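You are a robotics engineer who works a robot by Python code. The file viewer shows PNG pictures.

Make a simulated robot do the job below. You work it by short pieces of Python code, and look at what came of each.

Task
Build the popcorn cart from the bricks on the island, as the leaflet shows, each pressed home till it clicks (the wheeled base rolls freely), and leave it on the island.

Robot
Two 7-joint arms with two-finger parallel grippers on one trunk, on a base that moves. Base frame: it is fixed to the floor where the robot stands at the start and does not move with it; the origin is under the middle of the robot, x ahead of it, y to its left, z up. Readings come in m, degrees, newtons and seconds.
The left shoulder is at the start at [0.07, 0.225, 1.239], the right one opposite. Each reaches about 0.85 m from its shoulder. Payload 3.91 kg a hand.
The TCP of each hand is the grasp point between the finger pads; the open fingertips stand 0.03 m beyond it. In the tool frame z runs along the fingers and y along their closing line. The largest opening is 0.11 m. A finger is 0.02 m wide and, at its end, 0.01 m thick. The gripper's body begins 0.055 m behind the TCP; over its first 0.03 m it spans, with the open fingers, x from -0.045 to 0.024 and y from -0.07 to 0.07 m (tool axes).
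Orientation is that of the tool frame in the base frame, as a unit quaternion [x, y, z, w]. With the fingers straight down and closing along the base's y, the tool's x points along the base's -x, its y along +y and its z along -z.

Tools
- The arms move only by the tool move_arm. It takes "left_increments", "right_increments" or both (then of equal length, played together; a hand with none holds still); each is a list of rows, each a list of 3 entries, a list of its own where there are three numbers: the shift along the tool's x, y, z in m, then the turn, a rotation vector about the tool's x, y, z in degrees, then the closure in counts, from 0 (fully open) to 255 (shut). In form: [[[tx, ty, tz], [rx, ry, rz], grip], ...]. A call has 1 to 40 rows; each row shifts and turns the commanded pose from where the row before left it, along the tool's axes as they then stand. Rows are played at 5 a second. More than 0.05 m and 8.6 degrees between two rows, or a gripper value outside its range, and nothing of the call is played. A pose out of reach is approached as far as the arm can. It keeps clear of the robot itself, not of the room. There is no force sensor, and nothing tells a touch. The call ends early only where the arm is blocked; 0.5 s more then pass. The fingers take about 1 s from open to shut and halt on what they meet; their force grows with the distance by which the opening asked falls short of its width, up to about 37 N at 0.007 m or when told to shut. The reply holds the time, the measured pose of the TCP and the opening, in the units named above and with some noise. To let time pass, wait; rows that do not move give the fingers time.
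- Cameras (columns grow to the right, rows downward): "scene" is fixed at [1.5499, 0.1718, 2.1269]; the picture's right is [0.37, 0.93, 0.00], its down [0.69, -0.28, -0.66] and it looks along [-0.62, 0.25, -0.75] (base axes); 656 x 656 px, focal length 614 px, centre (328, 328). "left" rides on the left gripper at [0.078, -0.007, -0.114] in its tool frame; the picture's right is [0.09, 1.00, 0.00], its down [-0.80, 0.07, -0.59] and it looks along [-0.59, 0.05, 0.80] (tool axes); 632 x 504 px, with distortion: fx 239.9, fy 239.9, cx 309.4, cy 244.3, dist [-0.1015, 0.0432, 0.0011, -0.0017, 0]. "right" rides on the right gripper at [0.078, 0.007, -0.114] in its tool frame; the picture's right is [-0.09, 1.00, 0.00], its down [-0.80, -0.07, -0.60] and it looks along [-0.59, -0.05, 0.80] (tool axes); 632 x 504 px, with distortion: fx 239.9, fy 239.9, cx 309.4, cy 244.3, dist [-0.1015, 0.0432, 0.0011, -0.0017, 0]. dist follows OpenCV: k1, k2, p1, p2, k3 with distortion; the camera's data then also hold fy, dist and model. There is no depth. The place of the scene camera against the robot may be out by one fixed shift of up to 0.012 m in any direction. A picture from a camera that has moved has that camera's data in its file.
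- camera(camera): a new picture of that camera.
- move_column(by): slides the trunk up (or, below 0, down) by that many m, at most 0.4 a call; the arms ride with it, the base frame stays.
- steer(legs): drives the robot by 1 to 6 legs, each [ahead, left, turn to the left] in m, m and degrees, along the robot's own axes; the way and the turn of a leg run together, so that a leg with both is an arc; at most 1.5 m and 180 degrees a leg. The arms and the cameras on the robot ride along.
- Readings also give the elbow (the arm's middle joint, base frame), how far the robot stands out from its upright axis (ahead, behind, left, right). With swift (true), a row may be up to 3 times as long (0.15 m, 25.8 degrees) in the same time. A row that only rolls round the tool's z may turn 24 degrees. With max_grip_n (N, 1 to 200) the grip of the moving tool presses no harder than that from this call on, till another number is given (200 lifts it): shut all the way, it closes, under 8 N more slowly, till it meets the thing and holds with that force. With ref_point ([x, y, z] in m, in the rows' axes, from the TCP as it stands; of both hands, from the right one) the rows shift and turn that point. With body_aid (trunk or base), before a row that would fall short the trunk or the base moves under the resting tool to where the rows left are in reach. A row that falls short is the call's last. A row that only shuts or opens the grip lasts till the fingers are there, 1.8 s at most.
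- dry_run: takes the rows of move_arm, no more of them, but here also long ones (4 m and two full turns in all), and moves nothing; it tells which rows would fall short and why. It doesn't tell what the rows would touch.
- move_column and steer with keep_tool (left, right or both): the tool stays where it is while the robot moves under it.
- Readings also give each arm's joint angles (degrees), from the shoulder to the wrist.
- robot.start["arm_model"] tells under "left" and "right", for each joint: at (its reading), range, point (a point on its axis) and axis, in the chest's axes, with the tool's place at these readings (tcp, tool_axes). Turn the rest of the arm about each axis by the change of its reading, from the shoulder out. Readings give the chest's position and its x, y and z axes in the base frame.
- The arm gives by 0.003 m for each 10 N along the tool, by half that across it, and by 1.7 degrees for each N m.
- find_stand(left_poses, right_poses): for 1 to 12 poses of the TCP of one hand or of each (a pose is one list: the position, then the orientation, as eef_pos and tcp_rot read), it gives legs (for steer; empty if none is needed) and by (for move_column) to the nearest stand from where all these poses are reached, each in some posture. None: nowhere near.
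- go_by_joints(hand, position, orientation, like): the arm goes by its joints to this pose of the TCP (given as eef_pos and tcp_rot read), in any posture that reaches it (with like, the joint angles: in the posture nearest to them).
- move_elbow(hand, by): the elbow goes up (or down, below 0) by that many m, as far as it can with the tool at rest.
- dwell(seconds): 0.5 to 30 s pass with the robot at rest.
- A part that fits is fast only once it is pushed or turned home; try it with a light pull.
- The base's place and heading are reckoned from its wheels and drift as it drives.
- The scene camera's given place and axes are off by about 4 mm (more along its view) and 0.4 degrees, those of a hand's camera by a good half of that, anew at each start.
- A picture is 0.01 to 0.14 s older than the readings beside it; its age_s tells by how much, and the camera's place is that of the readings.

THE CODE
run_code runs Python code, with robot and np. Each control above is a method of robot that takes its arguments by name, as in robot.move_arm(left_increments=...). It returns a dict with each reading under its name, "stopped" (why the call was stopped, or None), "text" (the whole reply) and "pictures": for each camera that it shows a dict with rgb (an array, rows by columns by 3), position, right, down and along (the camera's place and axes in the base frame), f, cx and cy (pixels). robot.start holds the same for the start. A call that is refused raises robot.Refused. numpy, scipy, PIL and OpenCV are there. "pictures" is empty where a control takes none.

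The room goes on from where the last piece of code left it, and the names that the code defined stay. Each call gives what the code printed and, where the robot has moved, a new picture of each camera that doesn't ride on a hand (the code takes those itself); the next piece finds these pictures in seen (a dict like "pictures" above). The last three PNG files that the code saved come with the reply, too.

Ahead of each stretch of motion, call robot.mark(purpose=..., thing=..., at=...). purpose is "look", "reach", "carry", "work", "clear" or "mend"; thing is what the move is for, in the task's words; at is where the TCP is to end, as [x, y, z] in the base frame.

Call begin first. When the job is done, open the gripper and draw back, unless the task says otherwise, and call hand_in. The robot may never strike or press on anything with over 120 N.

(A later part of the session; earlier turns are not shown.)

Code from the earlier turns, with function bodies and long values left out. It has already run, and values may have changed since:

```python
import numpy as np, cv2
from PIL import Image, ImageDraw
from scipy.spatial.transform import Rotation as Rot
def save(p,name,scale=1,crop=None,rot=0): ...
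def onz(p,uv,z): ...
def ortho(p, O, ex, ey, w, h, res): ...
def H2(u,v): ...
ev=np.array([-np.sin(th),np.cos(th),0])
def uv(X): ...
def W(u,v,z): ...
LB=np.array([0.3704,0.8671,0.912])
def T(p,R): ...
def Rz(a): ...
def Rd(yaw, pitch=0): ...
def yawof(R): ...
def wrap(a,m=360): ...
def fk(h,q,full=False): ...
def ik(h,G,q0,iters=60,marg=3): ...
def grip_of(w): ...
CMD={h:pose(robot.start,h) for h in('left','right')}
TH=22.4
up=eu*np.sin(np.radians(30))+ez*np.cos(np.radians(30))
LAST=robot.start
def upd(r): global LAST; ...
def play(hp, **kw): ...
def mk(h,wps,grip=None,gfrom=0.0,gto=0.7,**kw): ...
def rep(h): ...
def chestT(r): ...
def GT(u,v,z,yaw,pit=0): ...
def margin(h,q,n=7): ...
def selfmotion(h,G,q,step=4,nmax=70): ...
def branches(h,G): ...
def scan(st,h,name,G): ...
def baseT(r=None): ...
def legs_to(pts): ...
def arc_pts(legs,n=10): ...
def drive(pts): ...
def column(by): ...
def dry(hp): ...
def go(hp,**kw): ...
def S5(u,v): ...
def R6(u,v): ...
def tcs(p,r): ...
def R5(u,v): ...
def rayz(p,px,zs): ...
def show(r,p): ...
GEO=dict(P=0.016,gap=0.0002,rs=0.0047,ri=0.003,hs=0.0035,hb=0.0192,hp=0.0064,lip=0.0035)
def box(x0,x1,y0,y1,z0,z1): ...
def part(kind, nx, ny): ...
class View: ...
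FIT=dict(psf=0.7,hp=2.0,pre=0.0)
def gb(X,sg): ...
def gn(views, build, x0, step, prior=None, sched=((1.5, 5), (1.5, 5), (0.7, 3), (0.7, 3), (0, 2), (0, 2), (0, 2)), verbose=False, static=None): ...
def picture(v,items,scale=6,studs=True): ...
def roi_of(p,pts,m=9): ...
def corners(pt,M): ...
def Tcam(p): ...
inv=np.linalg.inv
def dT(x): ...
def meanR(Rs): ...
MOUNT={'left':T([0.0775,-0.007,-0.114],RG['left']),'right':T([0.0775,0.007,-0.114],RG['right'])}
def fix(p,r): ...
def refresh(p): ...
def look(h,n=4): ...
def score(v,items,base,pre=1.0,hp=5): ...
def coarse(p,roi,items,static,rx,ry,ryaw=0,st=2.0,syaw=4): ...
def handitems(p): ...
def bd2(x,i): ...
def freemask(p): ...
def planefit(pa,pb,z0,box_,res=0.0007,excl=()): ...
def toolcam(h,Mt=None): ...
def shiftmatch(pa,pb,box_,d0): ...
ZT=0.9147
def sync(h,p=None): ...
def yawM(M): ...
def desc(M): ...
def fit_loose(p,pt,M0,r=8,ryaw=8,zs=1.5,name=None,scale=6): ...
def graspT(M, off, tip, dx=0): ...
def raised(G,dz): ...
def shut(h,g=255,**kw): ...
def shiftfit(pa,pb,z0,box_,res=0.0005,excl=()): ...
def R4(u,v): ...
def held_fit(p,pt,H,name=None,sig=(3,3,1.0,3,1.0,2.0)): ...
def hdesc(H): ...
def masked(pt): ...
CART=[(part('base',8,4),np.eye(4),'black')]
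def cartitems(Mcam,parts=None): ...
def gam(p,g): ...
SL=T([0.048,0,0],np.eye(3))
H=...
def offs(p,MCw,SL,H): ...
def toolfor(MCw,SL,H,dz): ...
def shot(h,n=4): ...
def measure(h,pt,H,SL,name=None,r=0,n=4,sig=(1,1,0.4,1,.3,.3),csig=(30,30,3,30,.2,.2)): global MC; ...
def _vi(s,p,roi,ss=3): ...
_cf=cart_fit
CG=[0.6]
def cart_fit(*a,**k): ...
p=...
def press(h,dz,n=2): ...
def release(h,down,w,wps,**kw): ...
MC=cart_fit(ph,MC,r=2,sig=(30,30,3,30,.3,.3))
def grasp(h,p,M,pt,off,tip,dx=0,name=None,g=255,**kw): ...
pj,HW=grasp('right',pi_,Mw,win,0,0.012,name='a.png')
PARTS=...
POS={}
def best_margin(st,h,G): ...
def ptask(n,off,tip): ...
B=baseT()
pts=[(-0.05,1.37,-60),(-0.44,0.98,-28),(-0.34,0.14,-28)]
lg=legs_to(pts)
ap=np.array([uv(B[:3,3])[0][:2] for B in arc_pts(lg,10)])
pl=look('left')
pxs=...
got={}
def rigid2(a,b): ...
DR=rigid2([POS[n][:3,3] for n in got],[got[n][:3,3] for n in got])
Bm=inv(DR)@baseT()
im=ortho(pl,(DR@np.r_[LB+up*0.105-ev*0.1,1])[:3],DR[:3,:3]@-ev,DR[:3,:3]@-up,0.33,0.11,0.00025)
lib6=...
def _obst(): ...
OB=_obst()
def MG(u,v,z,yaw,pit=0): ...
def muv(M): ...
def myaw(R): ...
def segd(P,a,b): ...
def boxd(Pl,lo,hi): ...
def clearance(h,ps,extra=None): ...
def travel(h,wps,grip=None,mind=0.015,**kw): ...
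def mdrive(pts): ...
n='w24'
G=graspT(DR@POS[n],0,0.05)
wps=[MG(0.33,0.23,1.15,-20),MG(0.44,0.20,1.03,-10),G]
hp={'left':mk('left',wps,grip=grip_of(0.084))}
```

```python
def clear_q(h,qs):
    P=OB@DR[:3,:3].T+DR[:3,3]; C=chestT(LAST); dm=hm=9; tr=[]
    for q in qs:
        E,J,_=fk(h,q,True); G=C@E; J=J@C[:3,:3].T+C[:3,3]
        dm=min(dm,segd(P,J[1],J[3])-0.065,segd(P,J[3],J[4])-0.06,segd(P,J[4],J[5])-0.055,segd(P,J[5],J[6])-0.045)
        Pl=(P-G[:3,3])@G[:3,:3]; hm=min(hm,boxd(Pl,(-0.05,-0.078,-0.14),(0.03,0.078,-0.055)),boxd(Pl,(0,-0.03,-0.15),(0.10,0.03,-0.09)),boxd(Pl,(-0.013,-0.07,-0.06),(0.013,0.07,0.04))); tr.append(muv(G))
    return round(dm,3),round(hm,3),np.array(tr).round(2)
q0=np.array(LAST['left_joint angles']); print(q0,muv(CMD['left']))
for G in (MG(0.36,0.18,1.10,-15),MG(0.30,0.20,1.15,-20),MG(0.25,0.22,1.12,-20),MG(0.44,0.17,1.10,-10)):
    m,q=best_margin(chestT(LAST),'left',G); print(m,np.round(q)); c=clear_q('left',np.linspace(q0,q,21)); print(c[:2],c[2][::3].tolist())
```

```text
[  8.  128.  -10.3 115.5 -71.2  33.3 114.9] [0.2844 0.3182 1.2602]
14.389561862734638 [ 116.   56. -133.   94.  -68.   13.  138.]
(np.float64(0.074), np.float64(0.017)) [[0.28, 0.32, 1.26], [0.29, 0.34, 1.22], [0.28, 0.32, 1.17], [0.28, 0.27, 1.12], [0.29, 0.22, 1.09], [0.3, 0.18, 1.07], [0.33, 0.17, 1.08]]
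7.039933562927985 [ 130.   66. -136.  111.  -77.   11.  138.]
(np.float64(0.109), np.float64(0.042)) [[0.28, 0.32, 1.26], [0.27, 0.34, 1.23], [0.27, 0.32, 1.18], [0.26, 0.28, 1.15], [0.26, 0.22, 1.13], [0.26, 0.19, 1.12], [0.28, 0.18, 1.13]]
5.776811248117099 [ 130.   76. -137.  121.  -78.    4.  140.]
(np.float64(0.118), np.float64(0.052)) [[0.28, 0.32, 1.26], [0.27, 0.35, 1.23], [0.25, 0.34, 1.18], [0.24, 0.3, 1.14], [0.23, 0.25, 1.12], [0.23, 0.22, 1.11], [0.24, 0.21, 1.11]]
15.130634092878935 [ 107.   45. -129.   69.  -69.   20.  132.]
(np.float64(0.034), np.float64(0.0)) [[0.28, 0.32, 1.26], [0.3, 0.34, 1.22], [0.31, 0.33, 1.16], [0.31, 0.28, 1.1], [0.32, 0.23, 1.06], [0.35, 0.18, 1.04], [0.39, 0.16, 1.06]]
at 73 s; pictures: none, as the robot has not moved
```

```python
cands=[]
for G in (MG(0.28,0.12,1.09,-20),MG(0.30,0.10,1.10,-20),MG(0.26,0.15,1.08,-20),MG(0.33,0.10,1.11,-20)):
    m,q=best_margin(chestT(LAST),'left',G); c=clear_q('left',np.linspace(q0,q,21)); print(round(m),np.round(q),c[:2],c[2][:,2].min()); cands.append((G,q,m,c))
G,q,m,c=max([k for k in cands if k[3][1]>=0.045 and k[2]>9],key=lambda k:k[0][0,3])
robot.mark(purpose='reach',thing='white 2x4 brick',at=graspT(DR@POS['w24'],0,0.008)[:3,3].tolist())
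upd(robot.go_by_joints(hand='left',position=G[:3,3].tolist(),orientation=Rot.from_matrix(G[:3,:3]).as_quat().tolist(),like=[float(x) for x in q])); CMD['left']=G.copy(); rep('left')
n='w24'; G=graspT(DR@POS[n],0,0.05)
travel('left',[MG(0.44,0.19,1.03,-10),G],grip=grip_of(0.084))
p=look('left'); q24=PARTS[n][0]; M=fit_loose(p,q24,DR@POS[n],r=8,ryaw=0,zs=3,name='a.png')
```

```text
17 [ 115.   52. -130.  109.  -66.    8.  151.] (np.float64(0.105), np.float64(0.04)) 1.08
16 [ 115.   47. -131.  104.  -65.   12.  151.] (np.float64(0.101), np.float64(0.039)) 1.08
15 [ 112.   61. -127.  114.  -69.    2.  149.] (np.float64(0.106), np.float64(0.042)) 1.07
15 [ 113.   47. -127.   97.  -69.   13.  145.] (np.float64(0.092), np.float64(0.03)) 1.09
Traceback (most recent call last):
  File "code53", line 5, in <module>
    G,q,m,c=max([k for k in cands if k[3][1]>=0.045 and k[2]>9],key=lambda k:k[0][0,3])
            ~~~^^^^^^^^^^^^^^^^^^^^^^^^^^^^^^^^^^^^^^^^^^^^^^^^^^^^^^^^^^^^^^^^^^^^^^^^
ValueError: max() iterable argument is empty
at 73 s; pictures: none, as the robot has not moved
```

```python
G=MG(0.265,0.12,1.09,-20); m,q=best_margin(chestT(LAST),'left',G); print(clear_q('left',np.linspace(q0,q,21))[:2])
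robot.mark(purpose='reach',thing='white 2x4 brick',at=graspT(DR@POS['w24'],0,0.008)[:3,3].tolist())
upd(robot.go_by_joints(hand='left',position=G[:3,3].tolist(),orientation=Rot.from_matrix(G[:3,:3]).as_quat().tolist(),like=[float(x) for x in q])); CMD['left']=G.copy(); rep('left')
n='w24'; G=graspT(DR@POS[n],0,0.05)
travel('left',[MG(0.44,0.19,1.03,-10),G],grip=grip_of(0.084))
p=look('left'); q24=PARTS[n][0]; M=fit_loose(p,q24,DR@POS[n],r=8,ryaw=0,zs=3,name='a.png')
```

```text
(np.float64(0.109), np.float64(0.044))
left at [0.2654 0.0968 1.09  ] err mm [0.2 1.2 0. ] rot err [-0.12  0.23  0.03] open 0.1104 q [111.9, 54.7, -125.6, 112.0, -69.2, 5.4, 152.4] t 77.8
rows 9 clear (np.float64(0.107), np.float64(0.034), np.float64(0.0), array([  90.,   37., -134.,   45.,  -55.,   30.,  126.]))
left at [0.4836 0.1878 0.9942] err mm [ 1.2  0.7 -0.5] rot err [ 0.1   0.13 -0.21] open 0.0837 q [86.3, 37.6, -124.3, 42.2, -61.4, 23.9, 120.2] t 80.4
fit [0.4823 0.1855 0.9156] yaw -9.13 dx [ 0.36 -2.16  0.9   0.08] sg [0.07 0.03 0.15 0.06] [0.753]
at 80 s; pictures: scene, a.png
```

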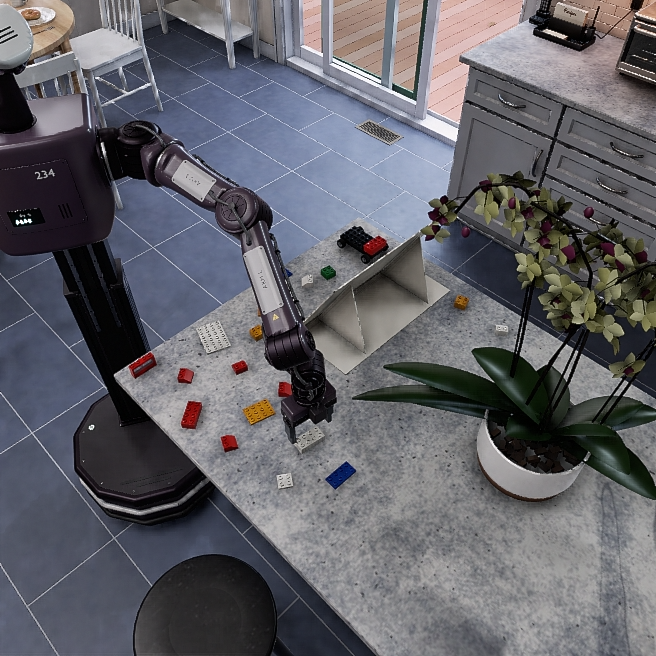

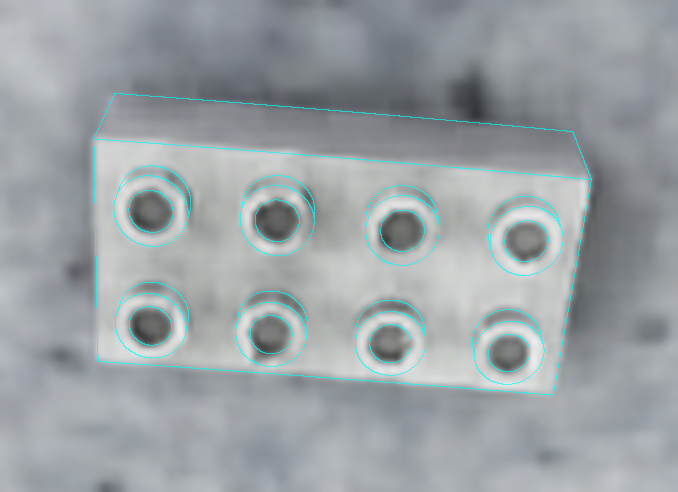

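```python
def scene_cart(M0,r=6):
    s=shot('scene',4); FIT['gam']=0.7; M=_cf(s,M0,None,r=r,ryaw=3,sig=(30,30,0.01,30,.01,.01),ss=3); FIT['gam']=1.4; return M
MCm=scene_cart(T(W(0.107,0.775,0.9467),Rz(TH+0.5)))
robot.mark(purpose='reach',thing='white 2x4 brick',at=graspT(M,0,0.008)[:3,3].tolist())
q,H=grasp('left',p,M,q24,0,0.008,name='a.png')
def seat(x,y,z,yaw=0): return T([x*1e-3,y*1e-3,z*1e-3],Rz(yaw))
def above(MCw,SL,H,dz,ox=0,oy=0): return MCw@T([ox*1e-3,oy*1e-3,dz*1e-3],np.eye(3))@SL@inv(H)
MC=DR@MCm; SL=seat(16,0,0); sync('left',q)
G=above(MC,SL,H,34,-3)
wps=[raised(CMD['left'],0.075),MG(0.30,0.22,1.04,-6),MG(0.15,0.36,1.035,0),MG(0.125,0.62,1.03,0),raised(G,0.008),G]
robot.mark(purpose='carry',thing='white 2x4 brick',at=above(MC,SL,H,0)[:3,3].tolist())
travel('left',wps,blend=0.04)
p,H,D=measure('left',q24,H,SL,r=6,name='b.png')
```

```text
Traceback (most recent call last):
  File "code55", line 4, in <module>
    MCm=scene_cart(T(W(0.107,0.775,0.9467),Rz(TH+0.5)))
  File "code55", line 3, in scene_cart
    s=shot('scene',4); FIT['gam']=0.7; M=_cf(s,M0,None,r=r,ryaw=3,sig=(30,30,0.01,30,.01,.01),ss=3); FIT['gam']=1.4; return M
                                         ~~~^^^^^^^^^^^^^^^^^^^^^^^^^^^^^^^^^^^^^^^^^^^^^^^^^^^^^^^
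  File "code33", line 29, in cart_fit
    S=handitems(p)+([(masked(held[0]),inv(MOUNT[p['hand']])@held[1],0)] if held else []); x0=[0,0,0,0]
      ~~~~~~~~~^^^
KeyError: 'open'
at 80 s; pictures: none, as the robot has not moved
```

```python
def scene_cart(M0,r=6,name=None):
    s=shot('scene',4); s.pop('hand'); FIT['gam']=0.7
    try: return _cf(s,M0,None,r=r,ryaw=3,sig=(30,30,0.01,30,.01,.01),ss=3,name=name,scale=8)
    finally: FIT['gam']=1.4
MCm=scene_cart(T(W(0.107,0.775,0.9467),Rz(TH+0.5)))
robot.mark(purpose='reach',thing='white 2x4 brick',at=graspT(M,0,0.008)[:3,3].tolist())
q,H=grasp('left',p,M,q24,0,0.008,name='a.png')
def seat(x,y,z,yaw=0): return T([x*1e-3,y*1e-3,z*1e-3],Rz(yaw))
def above(MCw,SL,H,dz,ox=0,oy=0): return MCw@T([ox*1e-3,oy*1e-3,dz*1e-3],np.eye(3))@SL@inv(H)
MC=DR@MCm; SL=seat(16,0,0); sync('left',q)
G=above(MC,SL,H,34,-3)
wps=[raised(CMD['left'],0.075),MG(0.30,0.22,1.04,-6),MG(0.15,0.36,1.035,0),MG(0.125,0.62,1.03,0),raised(G,0.008),G]
robot.mark(purpose='carry',thing='white 2x4 brick',at=above(MC,SL,H,0)[:3,3].tolist())
travel('left',wps,blend=0.04)
p,H,D=measure('left',q24,H,SL,r=6,name='b.png')
```

```text
cart [0.1114 0.7763 0.9467] yaw 0.50 dx [ 4.43  1.27  0.    0.    0.   -0.  ] sg [0.25 0.25 0.01 0.32 0.01 0.01] [0.558]
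left at [0.4829 0.1845 0.9541] err mm [ 0.9 -0.7  0.5] rot err [ 0.03 -0.23 -0.17] open 0.0624 q [80.1, 34.4, -123.5, 36.1, -57.4, 24.8, 120.3] t 82.7
fit [0.4827 0.1844 0.9153] yaw -9.08 dx [-0.33 -0.04 -0.25  0.05] sg [0.09 0.03 0.16 0.07] [0.639]
in hand [ 0.33 -0.04 38.75] yaw/pitch/roll [0.21 0.23 0.09]
rows 24 clear (np.float64(0.09), np.float64(0.028), np.float64(0.0), array([  93.,  113., -126.,   44.,  -65.,   23.,   55.]))
left at [0.118  0.7511 1.0184] err mm [-3.4 -2.3 -1.1] rot err [0.08 0.38 0.06] open 0.0624 q [81.3, 113.7, -124.0, 51.4, -56.8, 27.6, 63.5] t 88.5
held [ 0.33 -0.02 38.9 ] yaw/pitch/roll [ 0.06  0.08 -0.07] dx [ 0.01  0.02 -0.14 -0.15 -0.16 -0.15] sg [0.06 0.06 0.11 0.09 0.16 0.12] [0.713]
cart [0.1098 0.7557 0.9468] yaw 0.66 dx [ 1.    4.08  0.12 -0.05 -0.05 -0.29] sg [0.03 0.03 0.07 0.03 0.1  0.07] [0.58]
part vs seat: mm [-7.97 -4.7  32.64] yaw/pitch/roll [0.04 0.33 0.09]
at 89 s; pictures: scene, a.png, b.png
```

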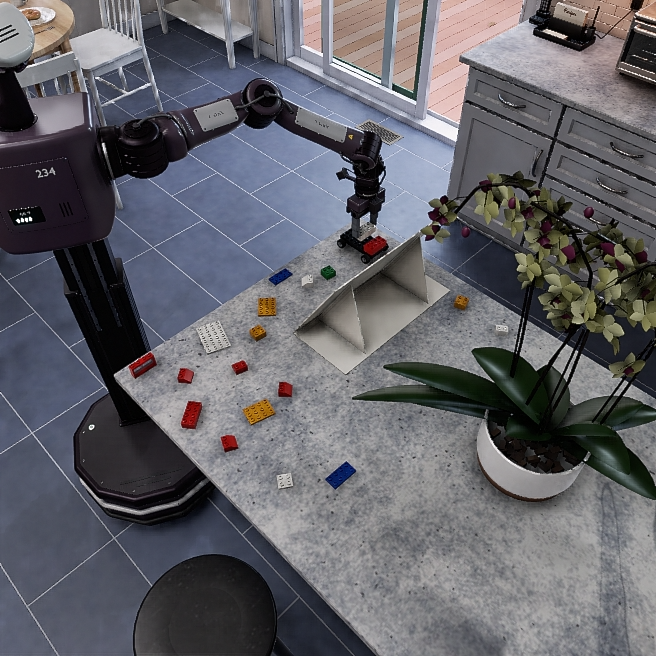

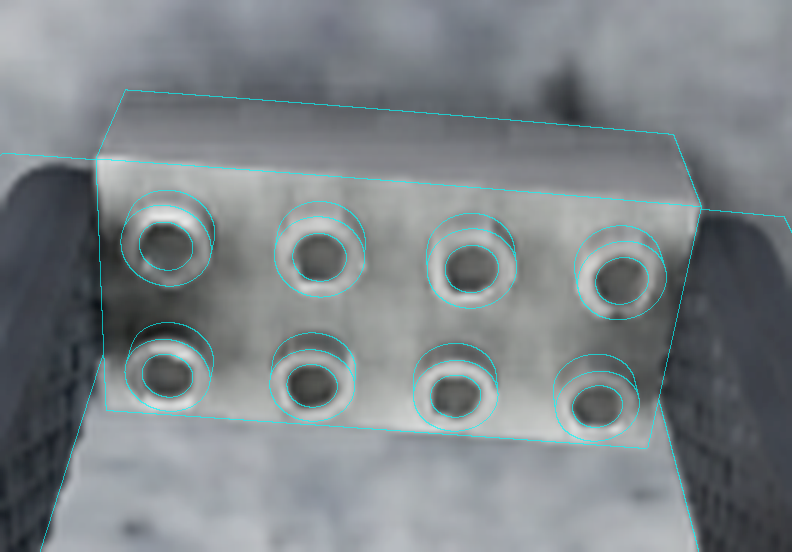

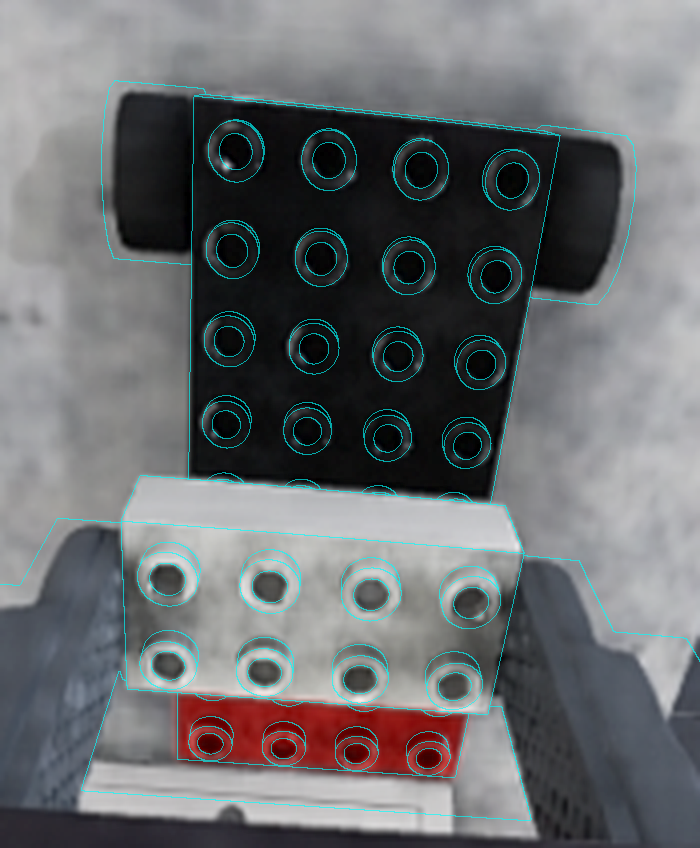

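```python
def cartoff(SL,D): return (SL[:3,:3]@D[:3,3])*1e3
MOV=[]
def step(h,p,pt,H,SL,dz,ox=0,oy=0,via=None,a0=0.004,name=None,r=2,**kw):
    sync(h,p); G=above(MC,SL,H,dz,ox,oy); wps=[above(MC,SL,H,*v) for v in (via or [])]+[G]; q0=np.array(LAST[h+'_joint angles'])
    hp={h:mk(h,wps,blend=0.004,a0=a0)}; play(hp)
    p,H,D=measure(h,pt,H,SL,r=r,name=name,**kw); e=cartoff(SL,D)-[ox,oy,dz]; dq=np.array(LAST[h+'_joint angles'])-q0
    print('   move error',np.round(e,2),'dq',np.round(dq,1)); MOV.append((h,e,dq)); return p,H,D
p,H,D=step('left',p,q24,H,SL,9,-2.2,0,via=[(27,-2.5,0)],a0=0.007)
p,H,D=step('left',p,q24,H,SL,6,-0.2,0)
```

```text
held [ 0.26 -0.03 38.99] yaw/pitch/roll [ 0.   -0.09 -0.12] dx [ 0.07 -0.01 -0.09 -0.06 -0.05 -0.17] sg [0.06 0.05 0.1  0.09 0.15 0.11] [0.72]
cart [0.11   0.7565 0.946 ] yaw 0.69 dx [ 0.2   0.74 -0.83  0.03  0.02 -0.22] sg [0.02 0.02 0.05 0.03 0.08 0.07] [0.616]
part vs seat: mm [-3.19 -0.68 10.91] yaw/pitch/roll [ 0.03  0.05 -0.4 ]
   move error [-0.99 -0.68  1.91] dq [  5.8  -3.8 -10.7  -5.    4.7   4.1   2.1]
held [ 0.24 -0.06 38.98] yaw/pitch/roll [-0.01 -0.16 -0.19] dx [ 0.01 -0.03  0.01 -0.01 -0.07 -0.07] sg [0.07 0.05 0.11 0.09 0.15 0.11] [0.715]
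cart [0.1113 0.7555 0.9467] yaw 0.68 dx [ 1.29 -1.    0.69 -0.01  0.14 -0.11] sg [0.02 0.02 0.04 0.02 0.07 0.06] [0.627]
part vs seat: mm [-0.19  0.14  5.76] yaw/pitch/roll [-0.11 -0.22 -0.37]
   move error [ 0.01  0.14 -0.24] dq [ 1.5 -0.4 -2.  -0.4  1.2  0.   0.7]
at 90 s; pictures: scene
```

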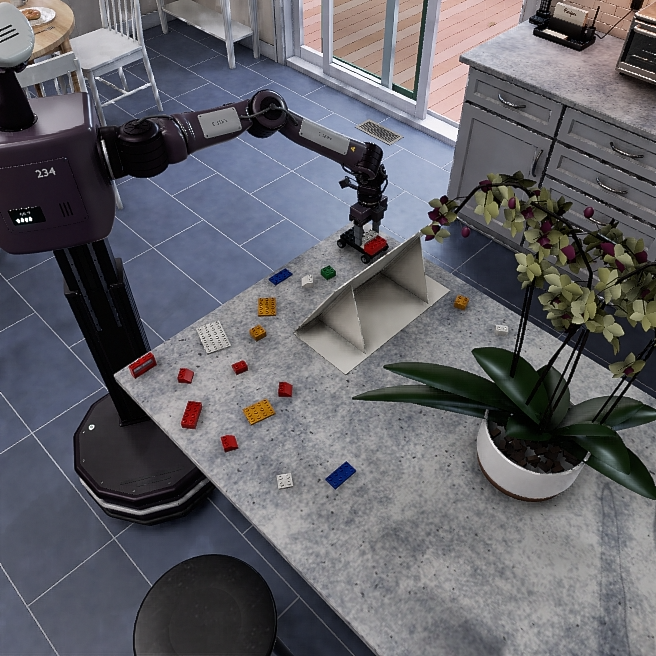

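```python
robot.mark(purpose='work',thing='white 2x4 brick',at=above(MC,SL,H,0)[:3,3].tolist())
PS=dict(sig=(1,1,2,1,1,1),csig=(30,30,3,30,.5,.5))
p,H,D=step('left',p,q24,H,SL,0,-0.1,0,a0=0.002,**PS)
if np.abs(D[:2,3]).max()<0.001:
    press('left',0.013,n=4); p,H,D=measure('left',q24,H,SL,r=2,name='a.png',**PS)
```

```text
held [ 0.2  -0.09 39.06] yaw/pitch/roll [-0.03 -0.19 -0.31] dx [ 0.04 -0.03 -0.08 -0.02 -0.11 -0.03] sg [0.07 0.06 0.11 0.1  0.17 0.13] [0.714]
cart [0.1093 0.7561 0.9476] yaw 0.74 dx [-1.93  0.65  0.97  0.06 -0.09  0.02] sg [0.02 0.02 0.04 0.02 0.07 0.06] [0.636]
part vs seat: mm [-0.24 -0.04  3.64] yaw/pitch/roll [-0.04  0.16  0.26]
   move error [-0.14 -0.04  3.64] dq [ 1.1 -0.9 -2.2 -0.7  0.8  0.2  1. ]
left at [0.1246 0.756  0.9853] err mm [-2.5 -0.5 12.5] rot err [0.46 0.38 0.1 ] open 0.0624 q [92.3, 107.4, -143.9, 43.7, -47.9, 33.4, 68.7] t 92.5
held [ 0.16 -0.17 38.68] yaw/pitch/roll [ 0.09  0.   -0.88] dx [ 0.04 -0.08  0.38  0.12 -0.57  0.19] sg [0.08 0.07 0.12 0.11 0.19 0.14] [0.681]
cart [0.1088 0.7562 0.9461] yaw 0.75 dx [-0.48  0.11 -1.57  0.01 -0.14  0.06] sg [0.02 0.02 0.05 0.03 0.08 0.07] [0.604]
part vs seat: mm [-0.19  0.02  0.4 ] yaw/pitch/roll [0.08 0.17 0.05]
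at 93 s; pictures: scene, a.png
```

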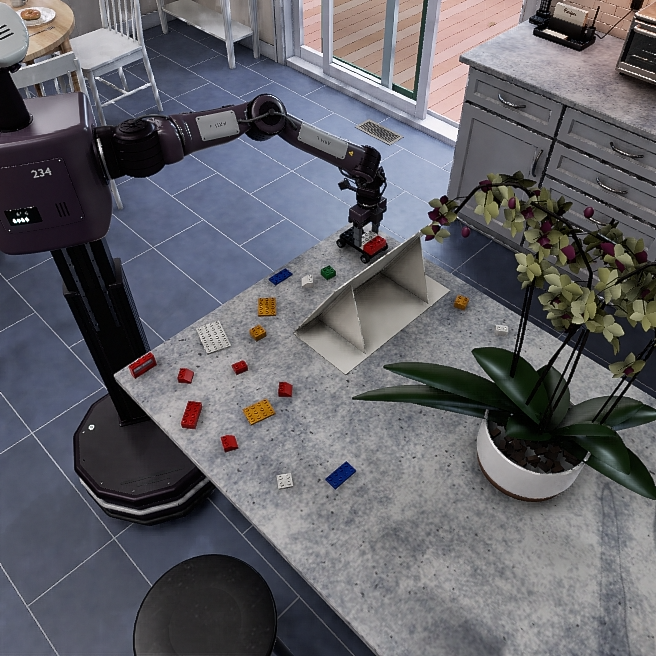

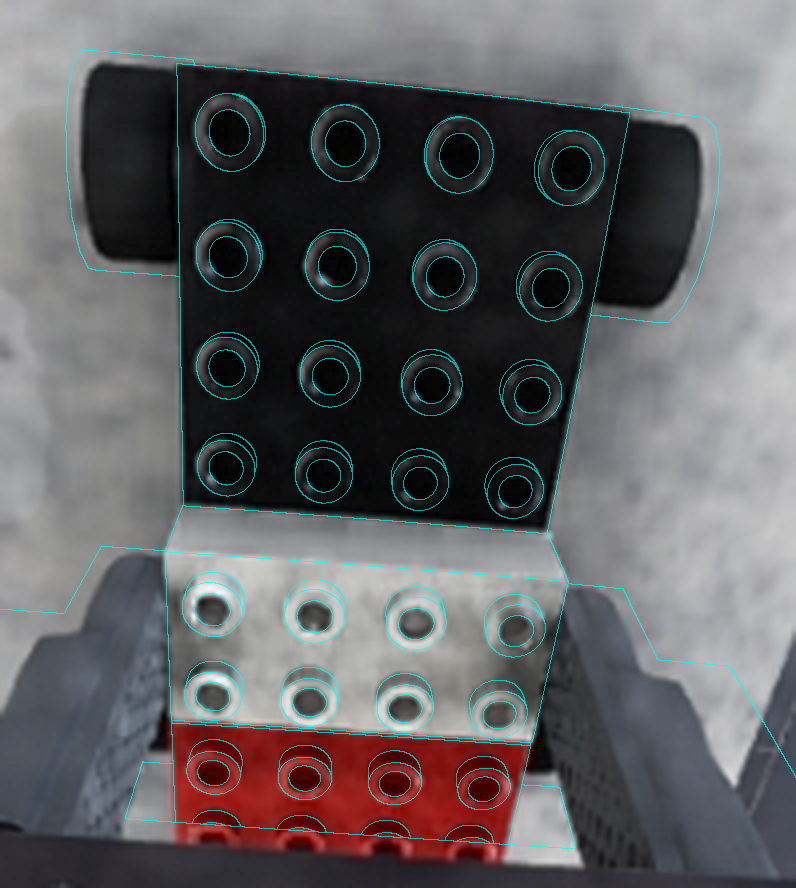

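```python
def pull(h,pt,H,SL,load,D0,up=3.5,name=None):
    global MC
    press(h,-(load+up)*1e-3,n=4); MC=raised(MC,up*1e-3)
    p,H,D=measure(h,pt,H,SL,r=2,sig=(1,1,2,1,1,1),csig=(30,30,5,30,1.5,2),name=name)
    ok=(D[2,3]-D0[2,3])<0.0014; print('HOLDS' if ok else 'CAME OFF'); return ok,p,H,D
def letgo(h,pt,SL,col,w,down=3.7,thing=''):
    global MC
    CART.append((pt,SL.copy(),col)); robot.mark(purpose='clear',thing=thing,at=raised(CMD[h],0.04)[:3,3].tolist())
    release(h,down*1e-3,w,None); MC=T(np.r_[MC[:2,3],0.9467],Rz(yawM(MC)))
    p=look(h); MC=cart_fit(p,MC,r=2,sig=(30,30,3,30,.3,.3)); sync(h,p); return p
ok,p,H,D=pull('left',q24,H,SL,13,D); assert ok
p=letgo('left',q24,SL,'white',0.084,thing='white 2x4 brick')
n='redA'; Mn=DR@POS[n]
for off in(180,0):
    G=graspT(Mn,off,0.05); y=myaw(G[:3,:3]); print(y)
    wps=[raised(CMD['left'],0.045),MG(0.125,0.62,1.03,y*0.2),MG(0.15,0.36,1.03,y*0.6),raised(G,0.02),G]
    hp={'left':mk('left',wps,blend=0.04)}; print(len(hp['left'][0]),clearance('left',hp['left'][0]),dry(hp))
```

```text
left at [0.1272 0.7563 0.9882] err mm [-0.2  0.7 -1.1] rot err [-0.12  0.38 -0.02] open 0.0624 q [89.0, 108.9, -138.0, 46.0, -50.3, 31.6, 67.4] t 93.6
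held [ 0.28 -0.23 38.48] yaw/pitch/roll [ 0.04  0.18 -0.97] dx [-0.12 -0.07  0.2  -0.05 -0.09  0.17] sg [0.08 0.07 0.12 0.1  0.18 0.14] [0.699]
cart [0.1112 0.756  0.949 ] yaw 0.70 dx [ 2.36 -0.25 -0.56 -0.05 -0.56  0.34] sg [0.02 0.02 0.05 0.03 0.08 0.08] [0.607]
part vs seat: mm [-0.29  0.03  0.63] yaw/pitch/roll [ 0.04  0.3  -0.04]
HOLDS
cart [0.1109 0.7556 0.9461] yaw 0.50 dx [-0.29 -0.33 -0.61 -0.2  -0.22 -0.21] sg [0.01 0.02 0.03 0.02 0.06 0.05] [0.696]
-141.38573492026657
23 (np.float64(0.136), np.float64(0.036), np.float64(0.0), array([ 76.,  46., -98.,  98., -73., -12.,  28.])) every row is in reach
38.61426507973343
22 (np.float64(0.136), np.float64(0.073), np.float64(0.064), array([ 17.,  37., -24.,  99., -83., -47., 171.])) left hand would fall short: row 15, 16, 17, 18, 19, 20, 21 (row 15: joint 7 at its end (1 is at the shoulder); short by 0.028 m and 1.0 degrees; another posture of the arm reaches the last pose; with body_aid the robot looks for a place from which the rows are in reach)
at 95 s; pictures: scene
```

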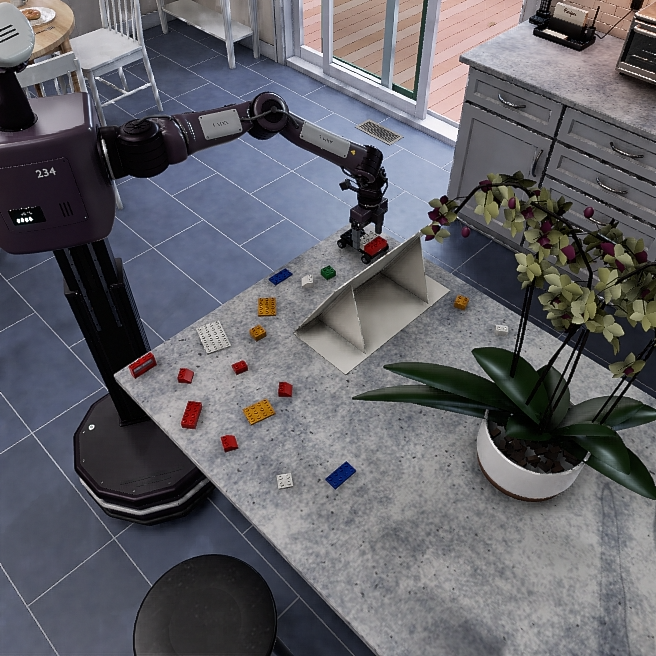

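```python
def spin(M,a): return M@T([0,0,0],Rz(a))
def approach(h,pt,Mn,wps,w,thing,tip,hov=0.045,off=0,name=None,r=8,zs=1.5):
    G=graspT(Mn,off,hov); robot.mark(purpose='reach',thing=thing,at=graspT(Mn,off,tip)[:3,3].tolist())
    travel(h,wps+[raised(G,0.02),G],grip=grip_of(w),blend=0.04)
    p=look(h); M=fit_loose(p,pt,Mn,r=r,ryaw=0,zs=zs,name=name); d=np.linalg.norm((M-Mn)[:3,3]); assert d<0.010,d
    return p,M
def bring(h,q,pt,H,SL,wps,thing,dz,ox=0,oy=0,name=None,lift=0.06,r=6):
    sync(h,q); G=above(MC,SL,H,dz,ox,oy); robot.mark(purpose='carry',thing=thing,at=above(MC,SL,H,0)[:3,3].tolist())
    travel(h,[raised(CMD[h],lift)]+wps+[raised(G,0.008),G],blend=0.04)
    return measure(h,pt,H,SL,r=r,name=name)
Mn=spin(DR@POS['redA'],180); y=-141
p,M=approach('left',q24,Mn,[raised(CMD['left'],0.045),MG(0.125,0.62,1.03,y*0.2),MG(0.14,0.36,1.03,y*0.6)],0.084,'red 2x4 brick',0.008,hov=0.05)
q,H=grasp('left',p,M,q24,0,0.008,name='a.png')
SL=seat(-16,0,0)
p,H,D=bring('left',q,q24,H,SL,[MG(0.14,0.36,1.035,y*0.55),MG(0.11,0.62,1.03,y*0.12)],'red 2x4 brick',34,-3,name='b.png')
```

```text
rows 23 clear (np.float64(0.136), np.float64(0.042), np.float64(0.0), array([ 76.,  46., -98.,  98., -73., -12.,  28.]))
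left at [0.246  0.0354 0.9966] err mm [ 3.7 -0.4  1.9] rot err [ 0.06 -0.1   0.22] open 0.0841 q [79.2, 45.6, -101.9, 99.8, -71.8, -11.0, 30.2] t 100.2
fit [0.2429 0.0362 0.9156] yaw -141.78 dx [ 0.44  0.91  0.92 -0.6 ] sg [0.08 0.03 0.17 0.08] [0.675]
left at [0.2412 0.0352 0.9543] err mm [-1.2 -1.6  0.7] rot err [ 0.12 -0.2   0.05] open 0.0624 q [74.5, 43.6, -103.7, 95.7, -66.6, -13.8, 26.7] t 102.8
fit [0.2424 0.0361 0.9157] yaw -141.57 dx [-1.42  0.04  0.09  0.21] sg [0.07 0.03 0.13 0.08] [0.579]
in hand [ 1.41  0.04 38.59] yaw/pitch/roll [ 0.26 -0.13 -0.07]
rows 24 clear (np.float64(0.149), np.float64(0.046), np.float64(0.0), array([  83.,  116., -126.,   50.,  -58.,   28.,   60.]))
left at [0.092  0.7584 1.0147] err mm [-2.1  2.1 -3.9] rot err [-0.43 -0.09  0.09] open 0.0624 q [83.0, 116.6, -125.0, 51.0, -57.8, 27.6, 59.5] t 108.0
held [ 1.56 -0.02 38.92] yaw/pitch/roll [ 0.17  0.2  -0.11] dx [-0.15 -0.06 -0.33 -0.08 -0.04  0.33] sg [0.1  0.08 0.16 0.13 0.21 0.17] [0.424]
cart [0.1115 0.7558 0.9478] yaw 0.51 dx [ 0.61  0.18  1.73  0.01  0.07 -0.19] sg [0.04 0.04 0.07 0.05 0.09 0.09] [0.69]
part vs seat: mm [-4.81  2.38 28.11] yaw/pitch/roll [-0.09  0.53 -0.41]
at 108 s; pictures: scene, a.png, b.png
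```

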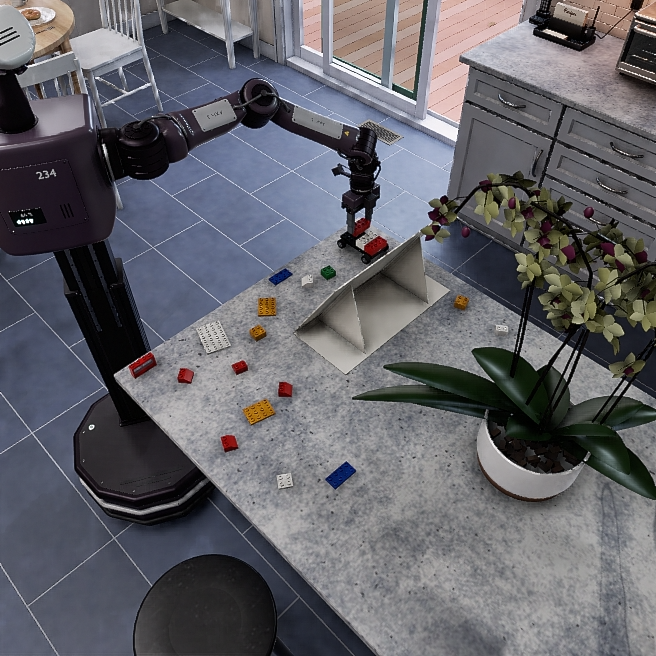

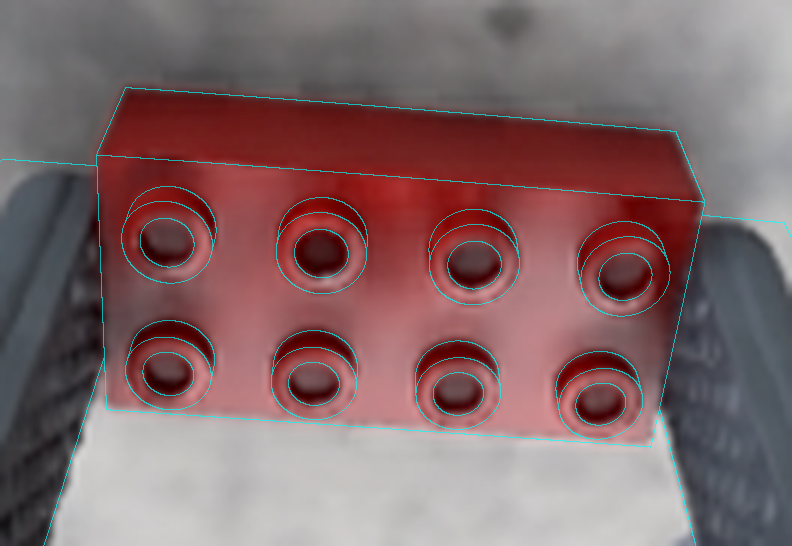

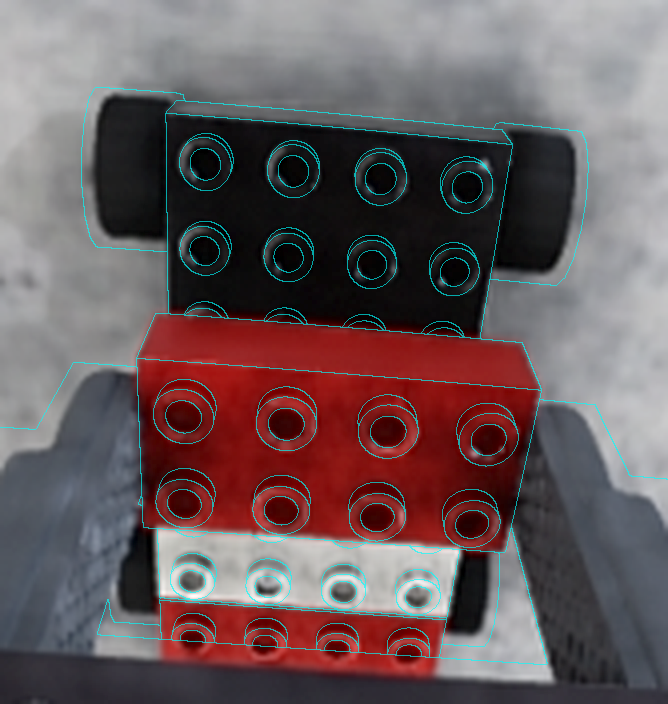

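```python
def line_up(h,p,pt,H,SL,D,ox=0,oy=0,top=None,tol=0.55,zc=6.0):
    if top is not None:
        p,H,D=step(h,p,pt,H,SL,9.5,ox,oy,via=[(top,ox,oy)] if D[2,3]*1e3>top+2 else [(D[2,3]*1e3-1,ox,oy)],a0=0.007)
    fx,fy=0.1*np.sign(ox),0.1*np.sign(oy)
    for k in range(4):
        e=cartoff(SL,D)
        if np.abs(e[:2]).max()<tol and e[2]<8.5: break
        p,H,D=step(h,p,pt,H,SL,zc,fx,fy)
    return p,H,D
def press_home(h,p,pt,H,SL,load,thing,name=None,tol=0.9):
    robot.mark(purpose='work',thing=thing,at=above(MC,SL,H,0)[:3,3].tolist())
    p,H,D=step(h,p,pt,H,SL,0.5,0,0,a0=0.002,**PS); z1=D[2,3]
    assert np.abs(D[:2,3]).max()<tol*1e-3,'off'
    press(h,(load+0.5)*1e-3,n=4); p,H,D=measure(h,pt,H,SL,r=2,name=name,**PS); print('DROP mm',round((z1-D[2,3])*1e3,2))
    return p,H,D,(z1-D[2,3])*1e3
p,H,D=line_up('left',p,q24,H,SL,D,ox=-2.2,top=27)
p,H,D,drop=press_home('left',p,q24,H,SL,13,'red 2x4 brick',name='a.png')
if drop>2.3:
    ok,p,H,D=pull('left',q24,H,SL,13,D)
```

```text
held [ 1.46 -0.05 38.72] yaw/pitch/roll [ 0.22 -0.26 -0.21] dx [ 0.1  -0.03  0.2   0.04 -0.09 -0.46] sg [0.12 0.08 0.18 0.14 0.21 0.19] [0.282]
cart [0.1119 0.7557 0.9474] yaw 0.74 dx [ 0.31 -0.17 -0.41  0.23 -0.   -0.01] sg [0.03 0.03 0.06 0.04 0.09 0.09] [0.687]
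part vs seat: mm [-1.14 -0.55  9.88] yaw/pitch/roll [-0.15 -0.36  0.01]
   move error [ 1.06 -0.55  0.38] dq [ 3.7 -0.4 -4.2  0.2  2.8 -1.3  1.6]
held [ 1.42 -0.04 38.67] yaw/pitch/roll [ 0.23 -0.46 -0.2 ] dx [ 0.04  0.01  0.05  0.02  0.   -0.2 ] sg [0.12 0.08 0.18 0.13 0.2  0.19] [0.365]
cart [0.1135 0.7544 0.947 ] yaw 0.58 dx [ 1.66 -1.28 -0.4  -0.16  0.13  0.1 ] sg [0.03 0.03 0.06 0.04 0.09 0.08] [0.676]
part vs seat: mm [-1.08 -0.18  6.58] yaw/pitch/roll [-0.05 -0.61 -0.01]
   move error [-0.98 -0.18  0.58] dq [ 0.8 -0.4 -1.3 -0.6  0.5  0.3  0.2]
held [ 1.41 -0.03 38.62] yaw/pitch/roll [ 0.21 -0.56 -0.23] dx [ 0.01  0.    0.05 -0.03 -0.02 -0.1 ] sg [0.11 0.08 0.18 0.13 0.21 0.19] [0.322]
cart [0.1132 0.7558 0.9469] yaw 0.78 dx [-0.31  1.37 -0.11  0.2   0.07  0.12] sg [0.03 0.03 0.06 0.04 0.09 0.08] [0.679]
part vs seat: mm [0.17 0.17 5.62] yaw/pitch/roll [-0.24  0.02 -0.26]
   move error [ 0.27  0.17 -0.38] dq [ 0.3 -1.3 -1.2 -1.2 -0.2  0.6  0.3]
held [ 1.5  -0.21 38.77] yaw/pitch/roll [-0.02 -0.2  -0.65] dx [-0.09 -0.18 -0.15 -0.22 -0.42  0.36] sg [0.12 0.1  0.19 0.15 0.28 0.22] [0.383]
cart [0.1117 0.7575 0.9462] yaw 0.88 dx [-1.46  1.73 -0.76  0.1   0.09 -0.14] sg [0.03 0.03 0.06 0.05 0.1  0.09] [0.68]
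part vs seat: mm [-0.26 -0.16  3.58] yaw/pitch/roll [-0.21  0.4  -0.62]
   move error [-0.26 -0.16  3.08] dq [ 1.  -0.5 -1.6 -0.8  0.4  0.5  0.4]
left at [0.0959 0.7551 0.9862] err mm [-2.6 -1.4 13.7] rot err [ 0.42 -0.11  0.09] open 0.0624 q [90.7, 113.2, -136.3, 47.3, -53.0, 28.3, 62.5] t 112.8
held [ 1.1  -0.34 38.46] yaw/pitch/roll [ 0.03 -1.2  -1.18] dx [ 0.4  -0.13  0.31  0.03 -0.53 -1.  ] sg [0.11 0.1  0.18 0.15 0.27 0.19] [0.507]
cart [0.1105 0.7555 0.9475] yaw 0.89 dx [-1.2  -1.93  1.34  0.02 -0.05  0.18] sg [0.03 0.04 0.06 0.05 0.11 0.1 ] [0.666]
part vs seat: mm [ 0.19 -0.22  0.3 ] yaw/pitch/roll [-0.18 -0.91 -0.76]
DROP mm 3.27
left at [0.0973 0.7553 0.99  ] err mm [-1.4 -0.7  1. ] rot err [0.03 0.04 0.21] open 0.0624 q [87.9, 114.6, -131.9, 49.8, -54.5, 26.8, 62.2] t 114.1
held [ 1.01 -0.47 38.49] yaw/pitch/roll [-0.24 -1.34 -1.56] dx [ 0.09 -0.13 -0.04 -0.28 -0.38 -0.13] sg [0.1  0.09 0.17 0.14 0.25 0.19] [0.532]
cart [0.1117 0.7554 0.9512] yaw 0.84 dx [ 1.18 -0.14  0.18 -0.06 -0.51  0.26] sg [0.03 0.04 0.06 0.05 0.1  0.09] [0.66]
part vs seat: mm [ 0.24 -0.26  0.32] yaw/pitch/roll [-0.38 -0.96 -0.94]
HOLDS
at 114 s; pictures: scene, a.png
```

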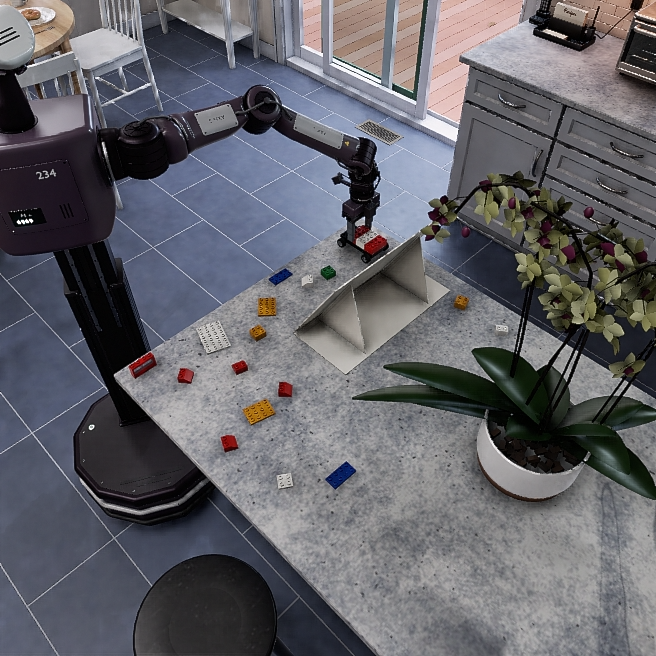

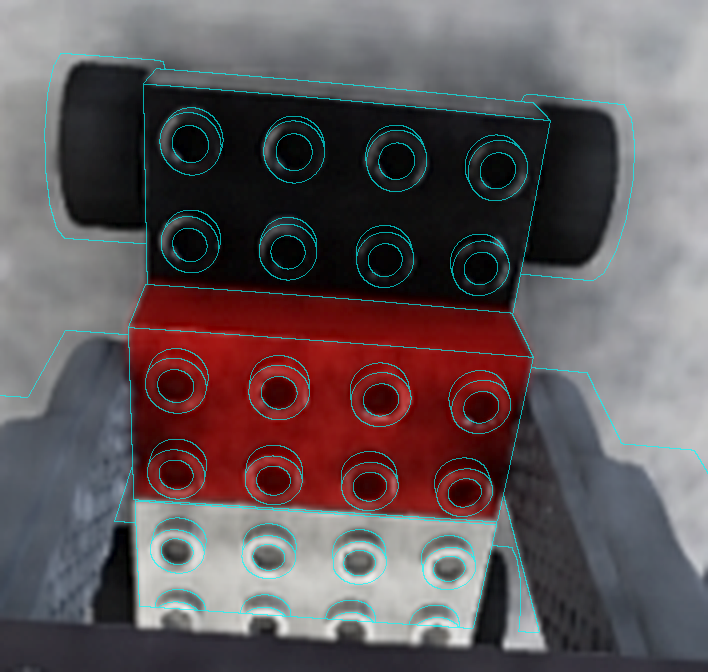

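```python
H0=[None]
def held_fit(p,pt,H,name=None,sig=(3,3,1.0,3,1.0,2.0)):
    A=H0[0] if H0[0] is not None else H; D=inv(A)@H; e=Rot.from_matrix(D[:3,:3]).as_euler('ZXY',degrees=True); x0=np.r_[D[:3,3]*1e3,e]
    Ci=inv(MOUNT[p['hand']]); bd=lambda x,i=0:[(pt,Ci@A@dT(x),2)]; st=lambda i:handitems(p)
    v=View(p,roi_of(toolcam(p['hand']),corners(pt,H)))
    x,sg,info=gn([v],bd,x0,[.15,.15,.3,.3,.5,.5],prior=([0]*6,sig),static=st,sched=((0.7,3),(0.7,3),(0,2),(0,2),(0,2),(0,2)))
    H2_=A@dT(x); print('held',hdesc(H2_),info)
    if name: Image.fromarray(picture(v,st(0)+bd(x),6)).save(name)
    return H2_
_gr=grasp
def grasp(*a,**k):
    q,H=_gr(*a,**k); H0[0]=H.copy(); return q,H
p=letgo('left',q24,SL,'red',0.084,thing='red 2x4 brick')
q34=PARTS['opA'][0]; Mn=DR@POS['opA']
G=graspT(Mn,0,0.04); wps=[raised(CMD['left'],0.04),MG(0.10,0.62,1.02,15)]
t=dry({'left':mk('left',wps+[raised(G,0.02),G,graspT(Mn,0,0.001)],blend=0.04)}); print(t)
if 'every' not in t: Mn=spin(Mn,180); wps[1]=MG(0.10,0.62,1.02,-45)
p,M=approach('left',q34,Mn,wps,0.084,'orange 3x4 plate',0.001,hov=0.035,name='a.png')
def hfit(p,M,kind,nx,ny,key,v0):
    G0=dict(GEO); Ci=inv(Tcam(p))
    def bd(x,i): GEO[key]=x[4]*1e-3; return [(part(kind,nx,ny),Ci@M@dT(x[:4]),2)]
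    r=gn([View(p,roi_of(p,corners(part(kind,nx,ny),M)))],bd,[0,0,0,0,v0],[.15,.15,.3,.3,.3],static=lambda i:handitems(p),sched=((0,2),)*6); GEO.update(G0); return r
print(hfit(p,M,'plate',3,4,'hp',6.4))
```

```text
cart [0.1127 0.7553 0.9468] yaw 0.61 dx [ 0.98 -0.12  0.13 -0.23 -0.35 -0.35] sg [0.03 0.03 0.05 0.03 0.07 0.06] [0.694]
every row is in reach
rows 13 clear (np.float64(0.156), np.float64(0.065), np.float64(0.0), array([  99.,  132., -129.,  125.,  -66.,  -23.,  158.]))
left at [0.0963 0.3905 0.9798] err mm [1.5 0.1 0.1] rot err [ 0.3  -0.21  0.1 ] open 0.0844 q [91.5, 129.2, -127.6, 126.2, -59.3, -21.6, 159.3] t 119.0
fit [0.0967 0.3923 0.9159] yaw 49.76 dx [ 2.16 -0.57  1.24 -0.33] sg [0.06 0.03 0.12 0.05] [0.744]
(array([-0.0594, -0.0028, -0.1032, -0.0497,  6.6169]), array([0.0622, 0.028 , 0.4585, 0.0543, 0.4231]), [0.744])
at 119 s; pictures: scene, a.png
```

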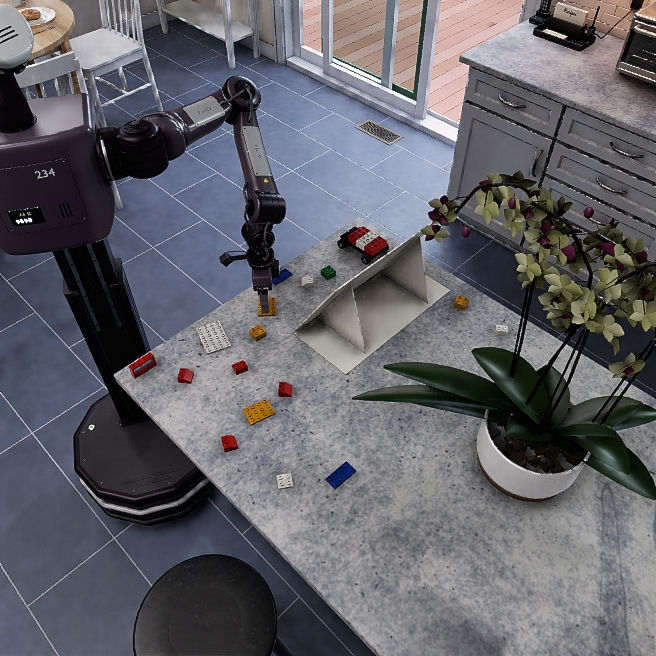

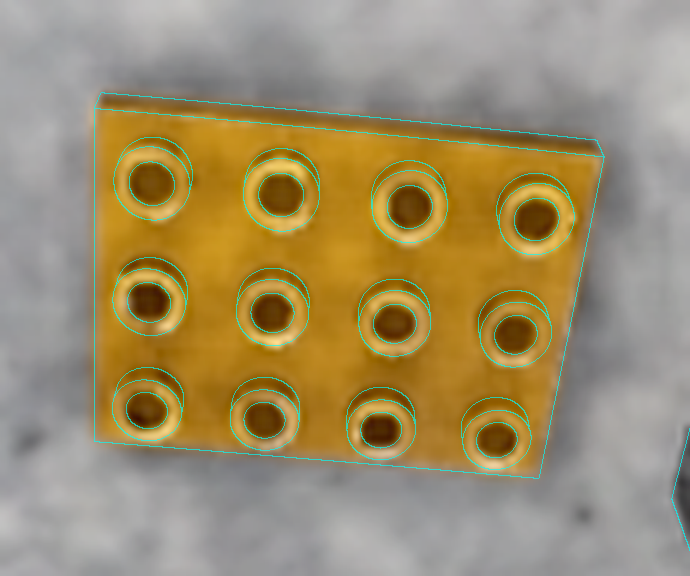

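```python
q,H=grasp('left',p,M,q34,0,0.0006,name='a.png')
assert 0.060<LAST['left_opening']<0.065
SL=seat(40,0,19.2); CG[0]=0.9
p,H,D=bring('left',q,q34,H,SL,[MG(0.12,0.62,1.035,15)],'orange 3x4 plate',18,0,name='b.png',lift=0.07)
```

```text
left at [0.0984 0.3918 0.9459] err mm [ 1.8  0.2 -0.6] rot err [0.05 0.32 0.27] open 0.0627 q [95.0, 125.8, -135.6, 120.9, -54.4, -22.4, 156.9] t 121.6
fit [0.0976 0.391  0.9165] yaw 49.88 dx [-1.02 -0.05  0.54  0.12] sg [0.06 0.02 0.11 0.05] [0.669]
in hand [ 1.02 -0.03 29.42] yaw/pitch/roll [-0.24 -0.19 -0.26]
rows 14 clear (np.float64(0.122), np.float64(0.057), np.float64(0.0), array([  83.,  104., -133.,   42.,  -53.,   36.,   68.]))
left at [0.1531 0.7586 1.0098] err mm [-1.3  2.2 -3.9] rot err [-0.02 -0.17 -0.07] open 0.0627 q [80.6, 104.6, -132.8, 43.2, -50.1, 37.3, 70.2] t 124.9
held [ 0.78 -0.08 29.98] yaw/pitch/roll [-0.37 -0.41 -0.49] [0.517]
cart [0.1126 0.7554 0.946 ] yaw 0.72 dx [-0.15  0.12 -0.82  0.11  0.05  0.03] sg [0.01 0.02 0.06 0.02 0.06 0.05] [0.73]
part vs seat: mm [ 0.17  2.22 14.38] yaw/pitch/roll [-0.31 -0.48 -0.51]
at 125 s; pictures: scene, a.png, b.png
```

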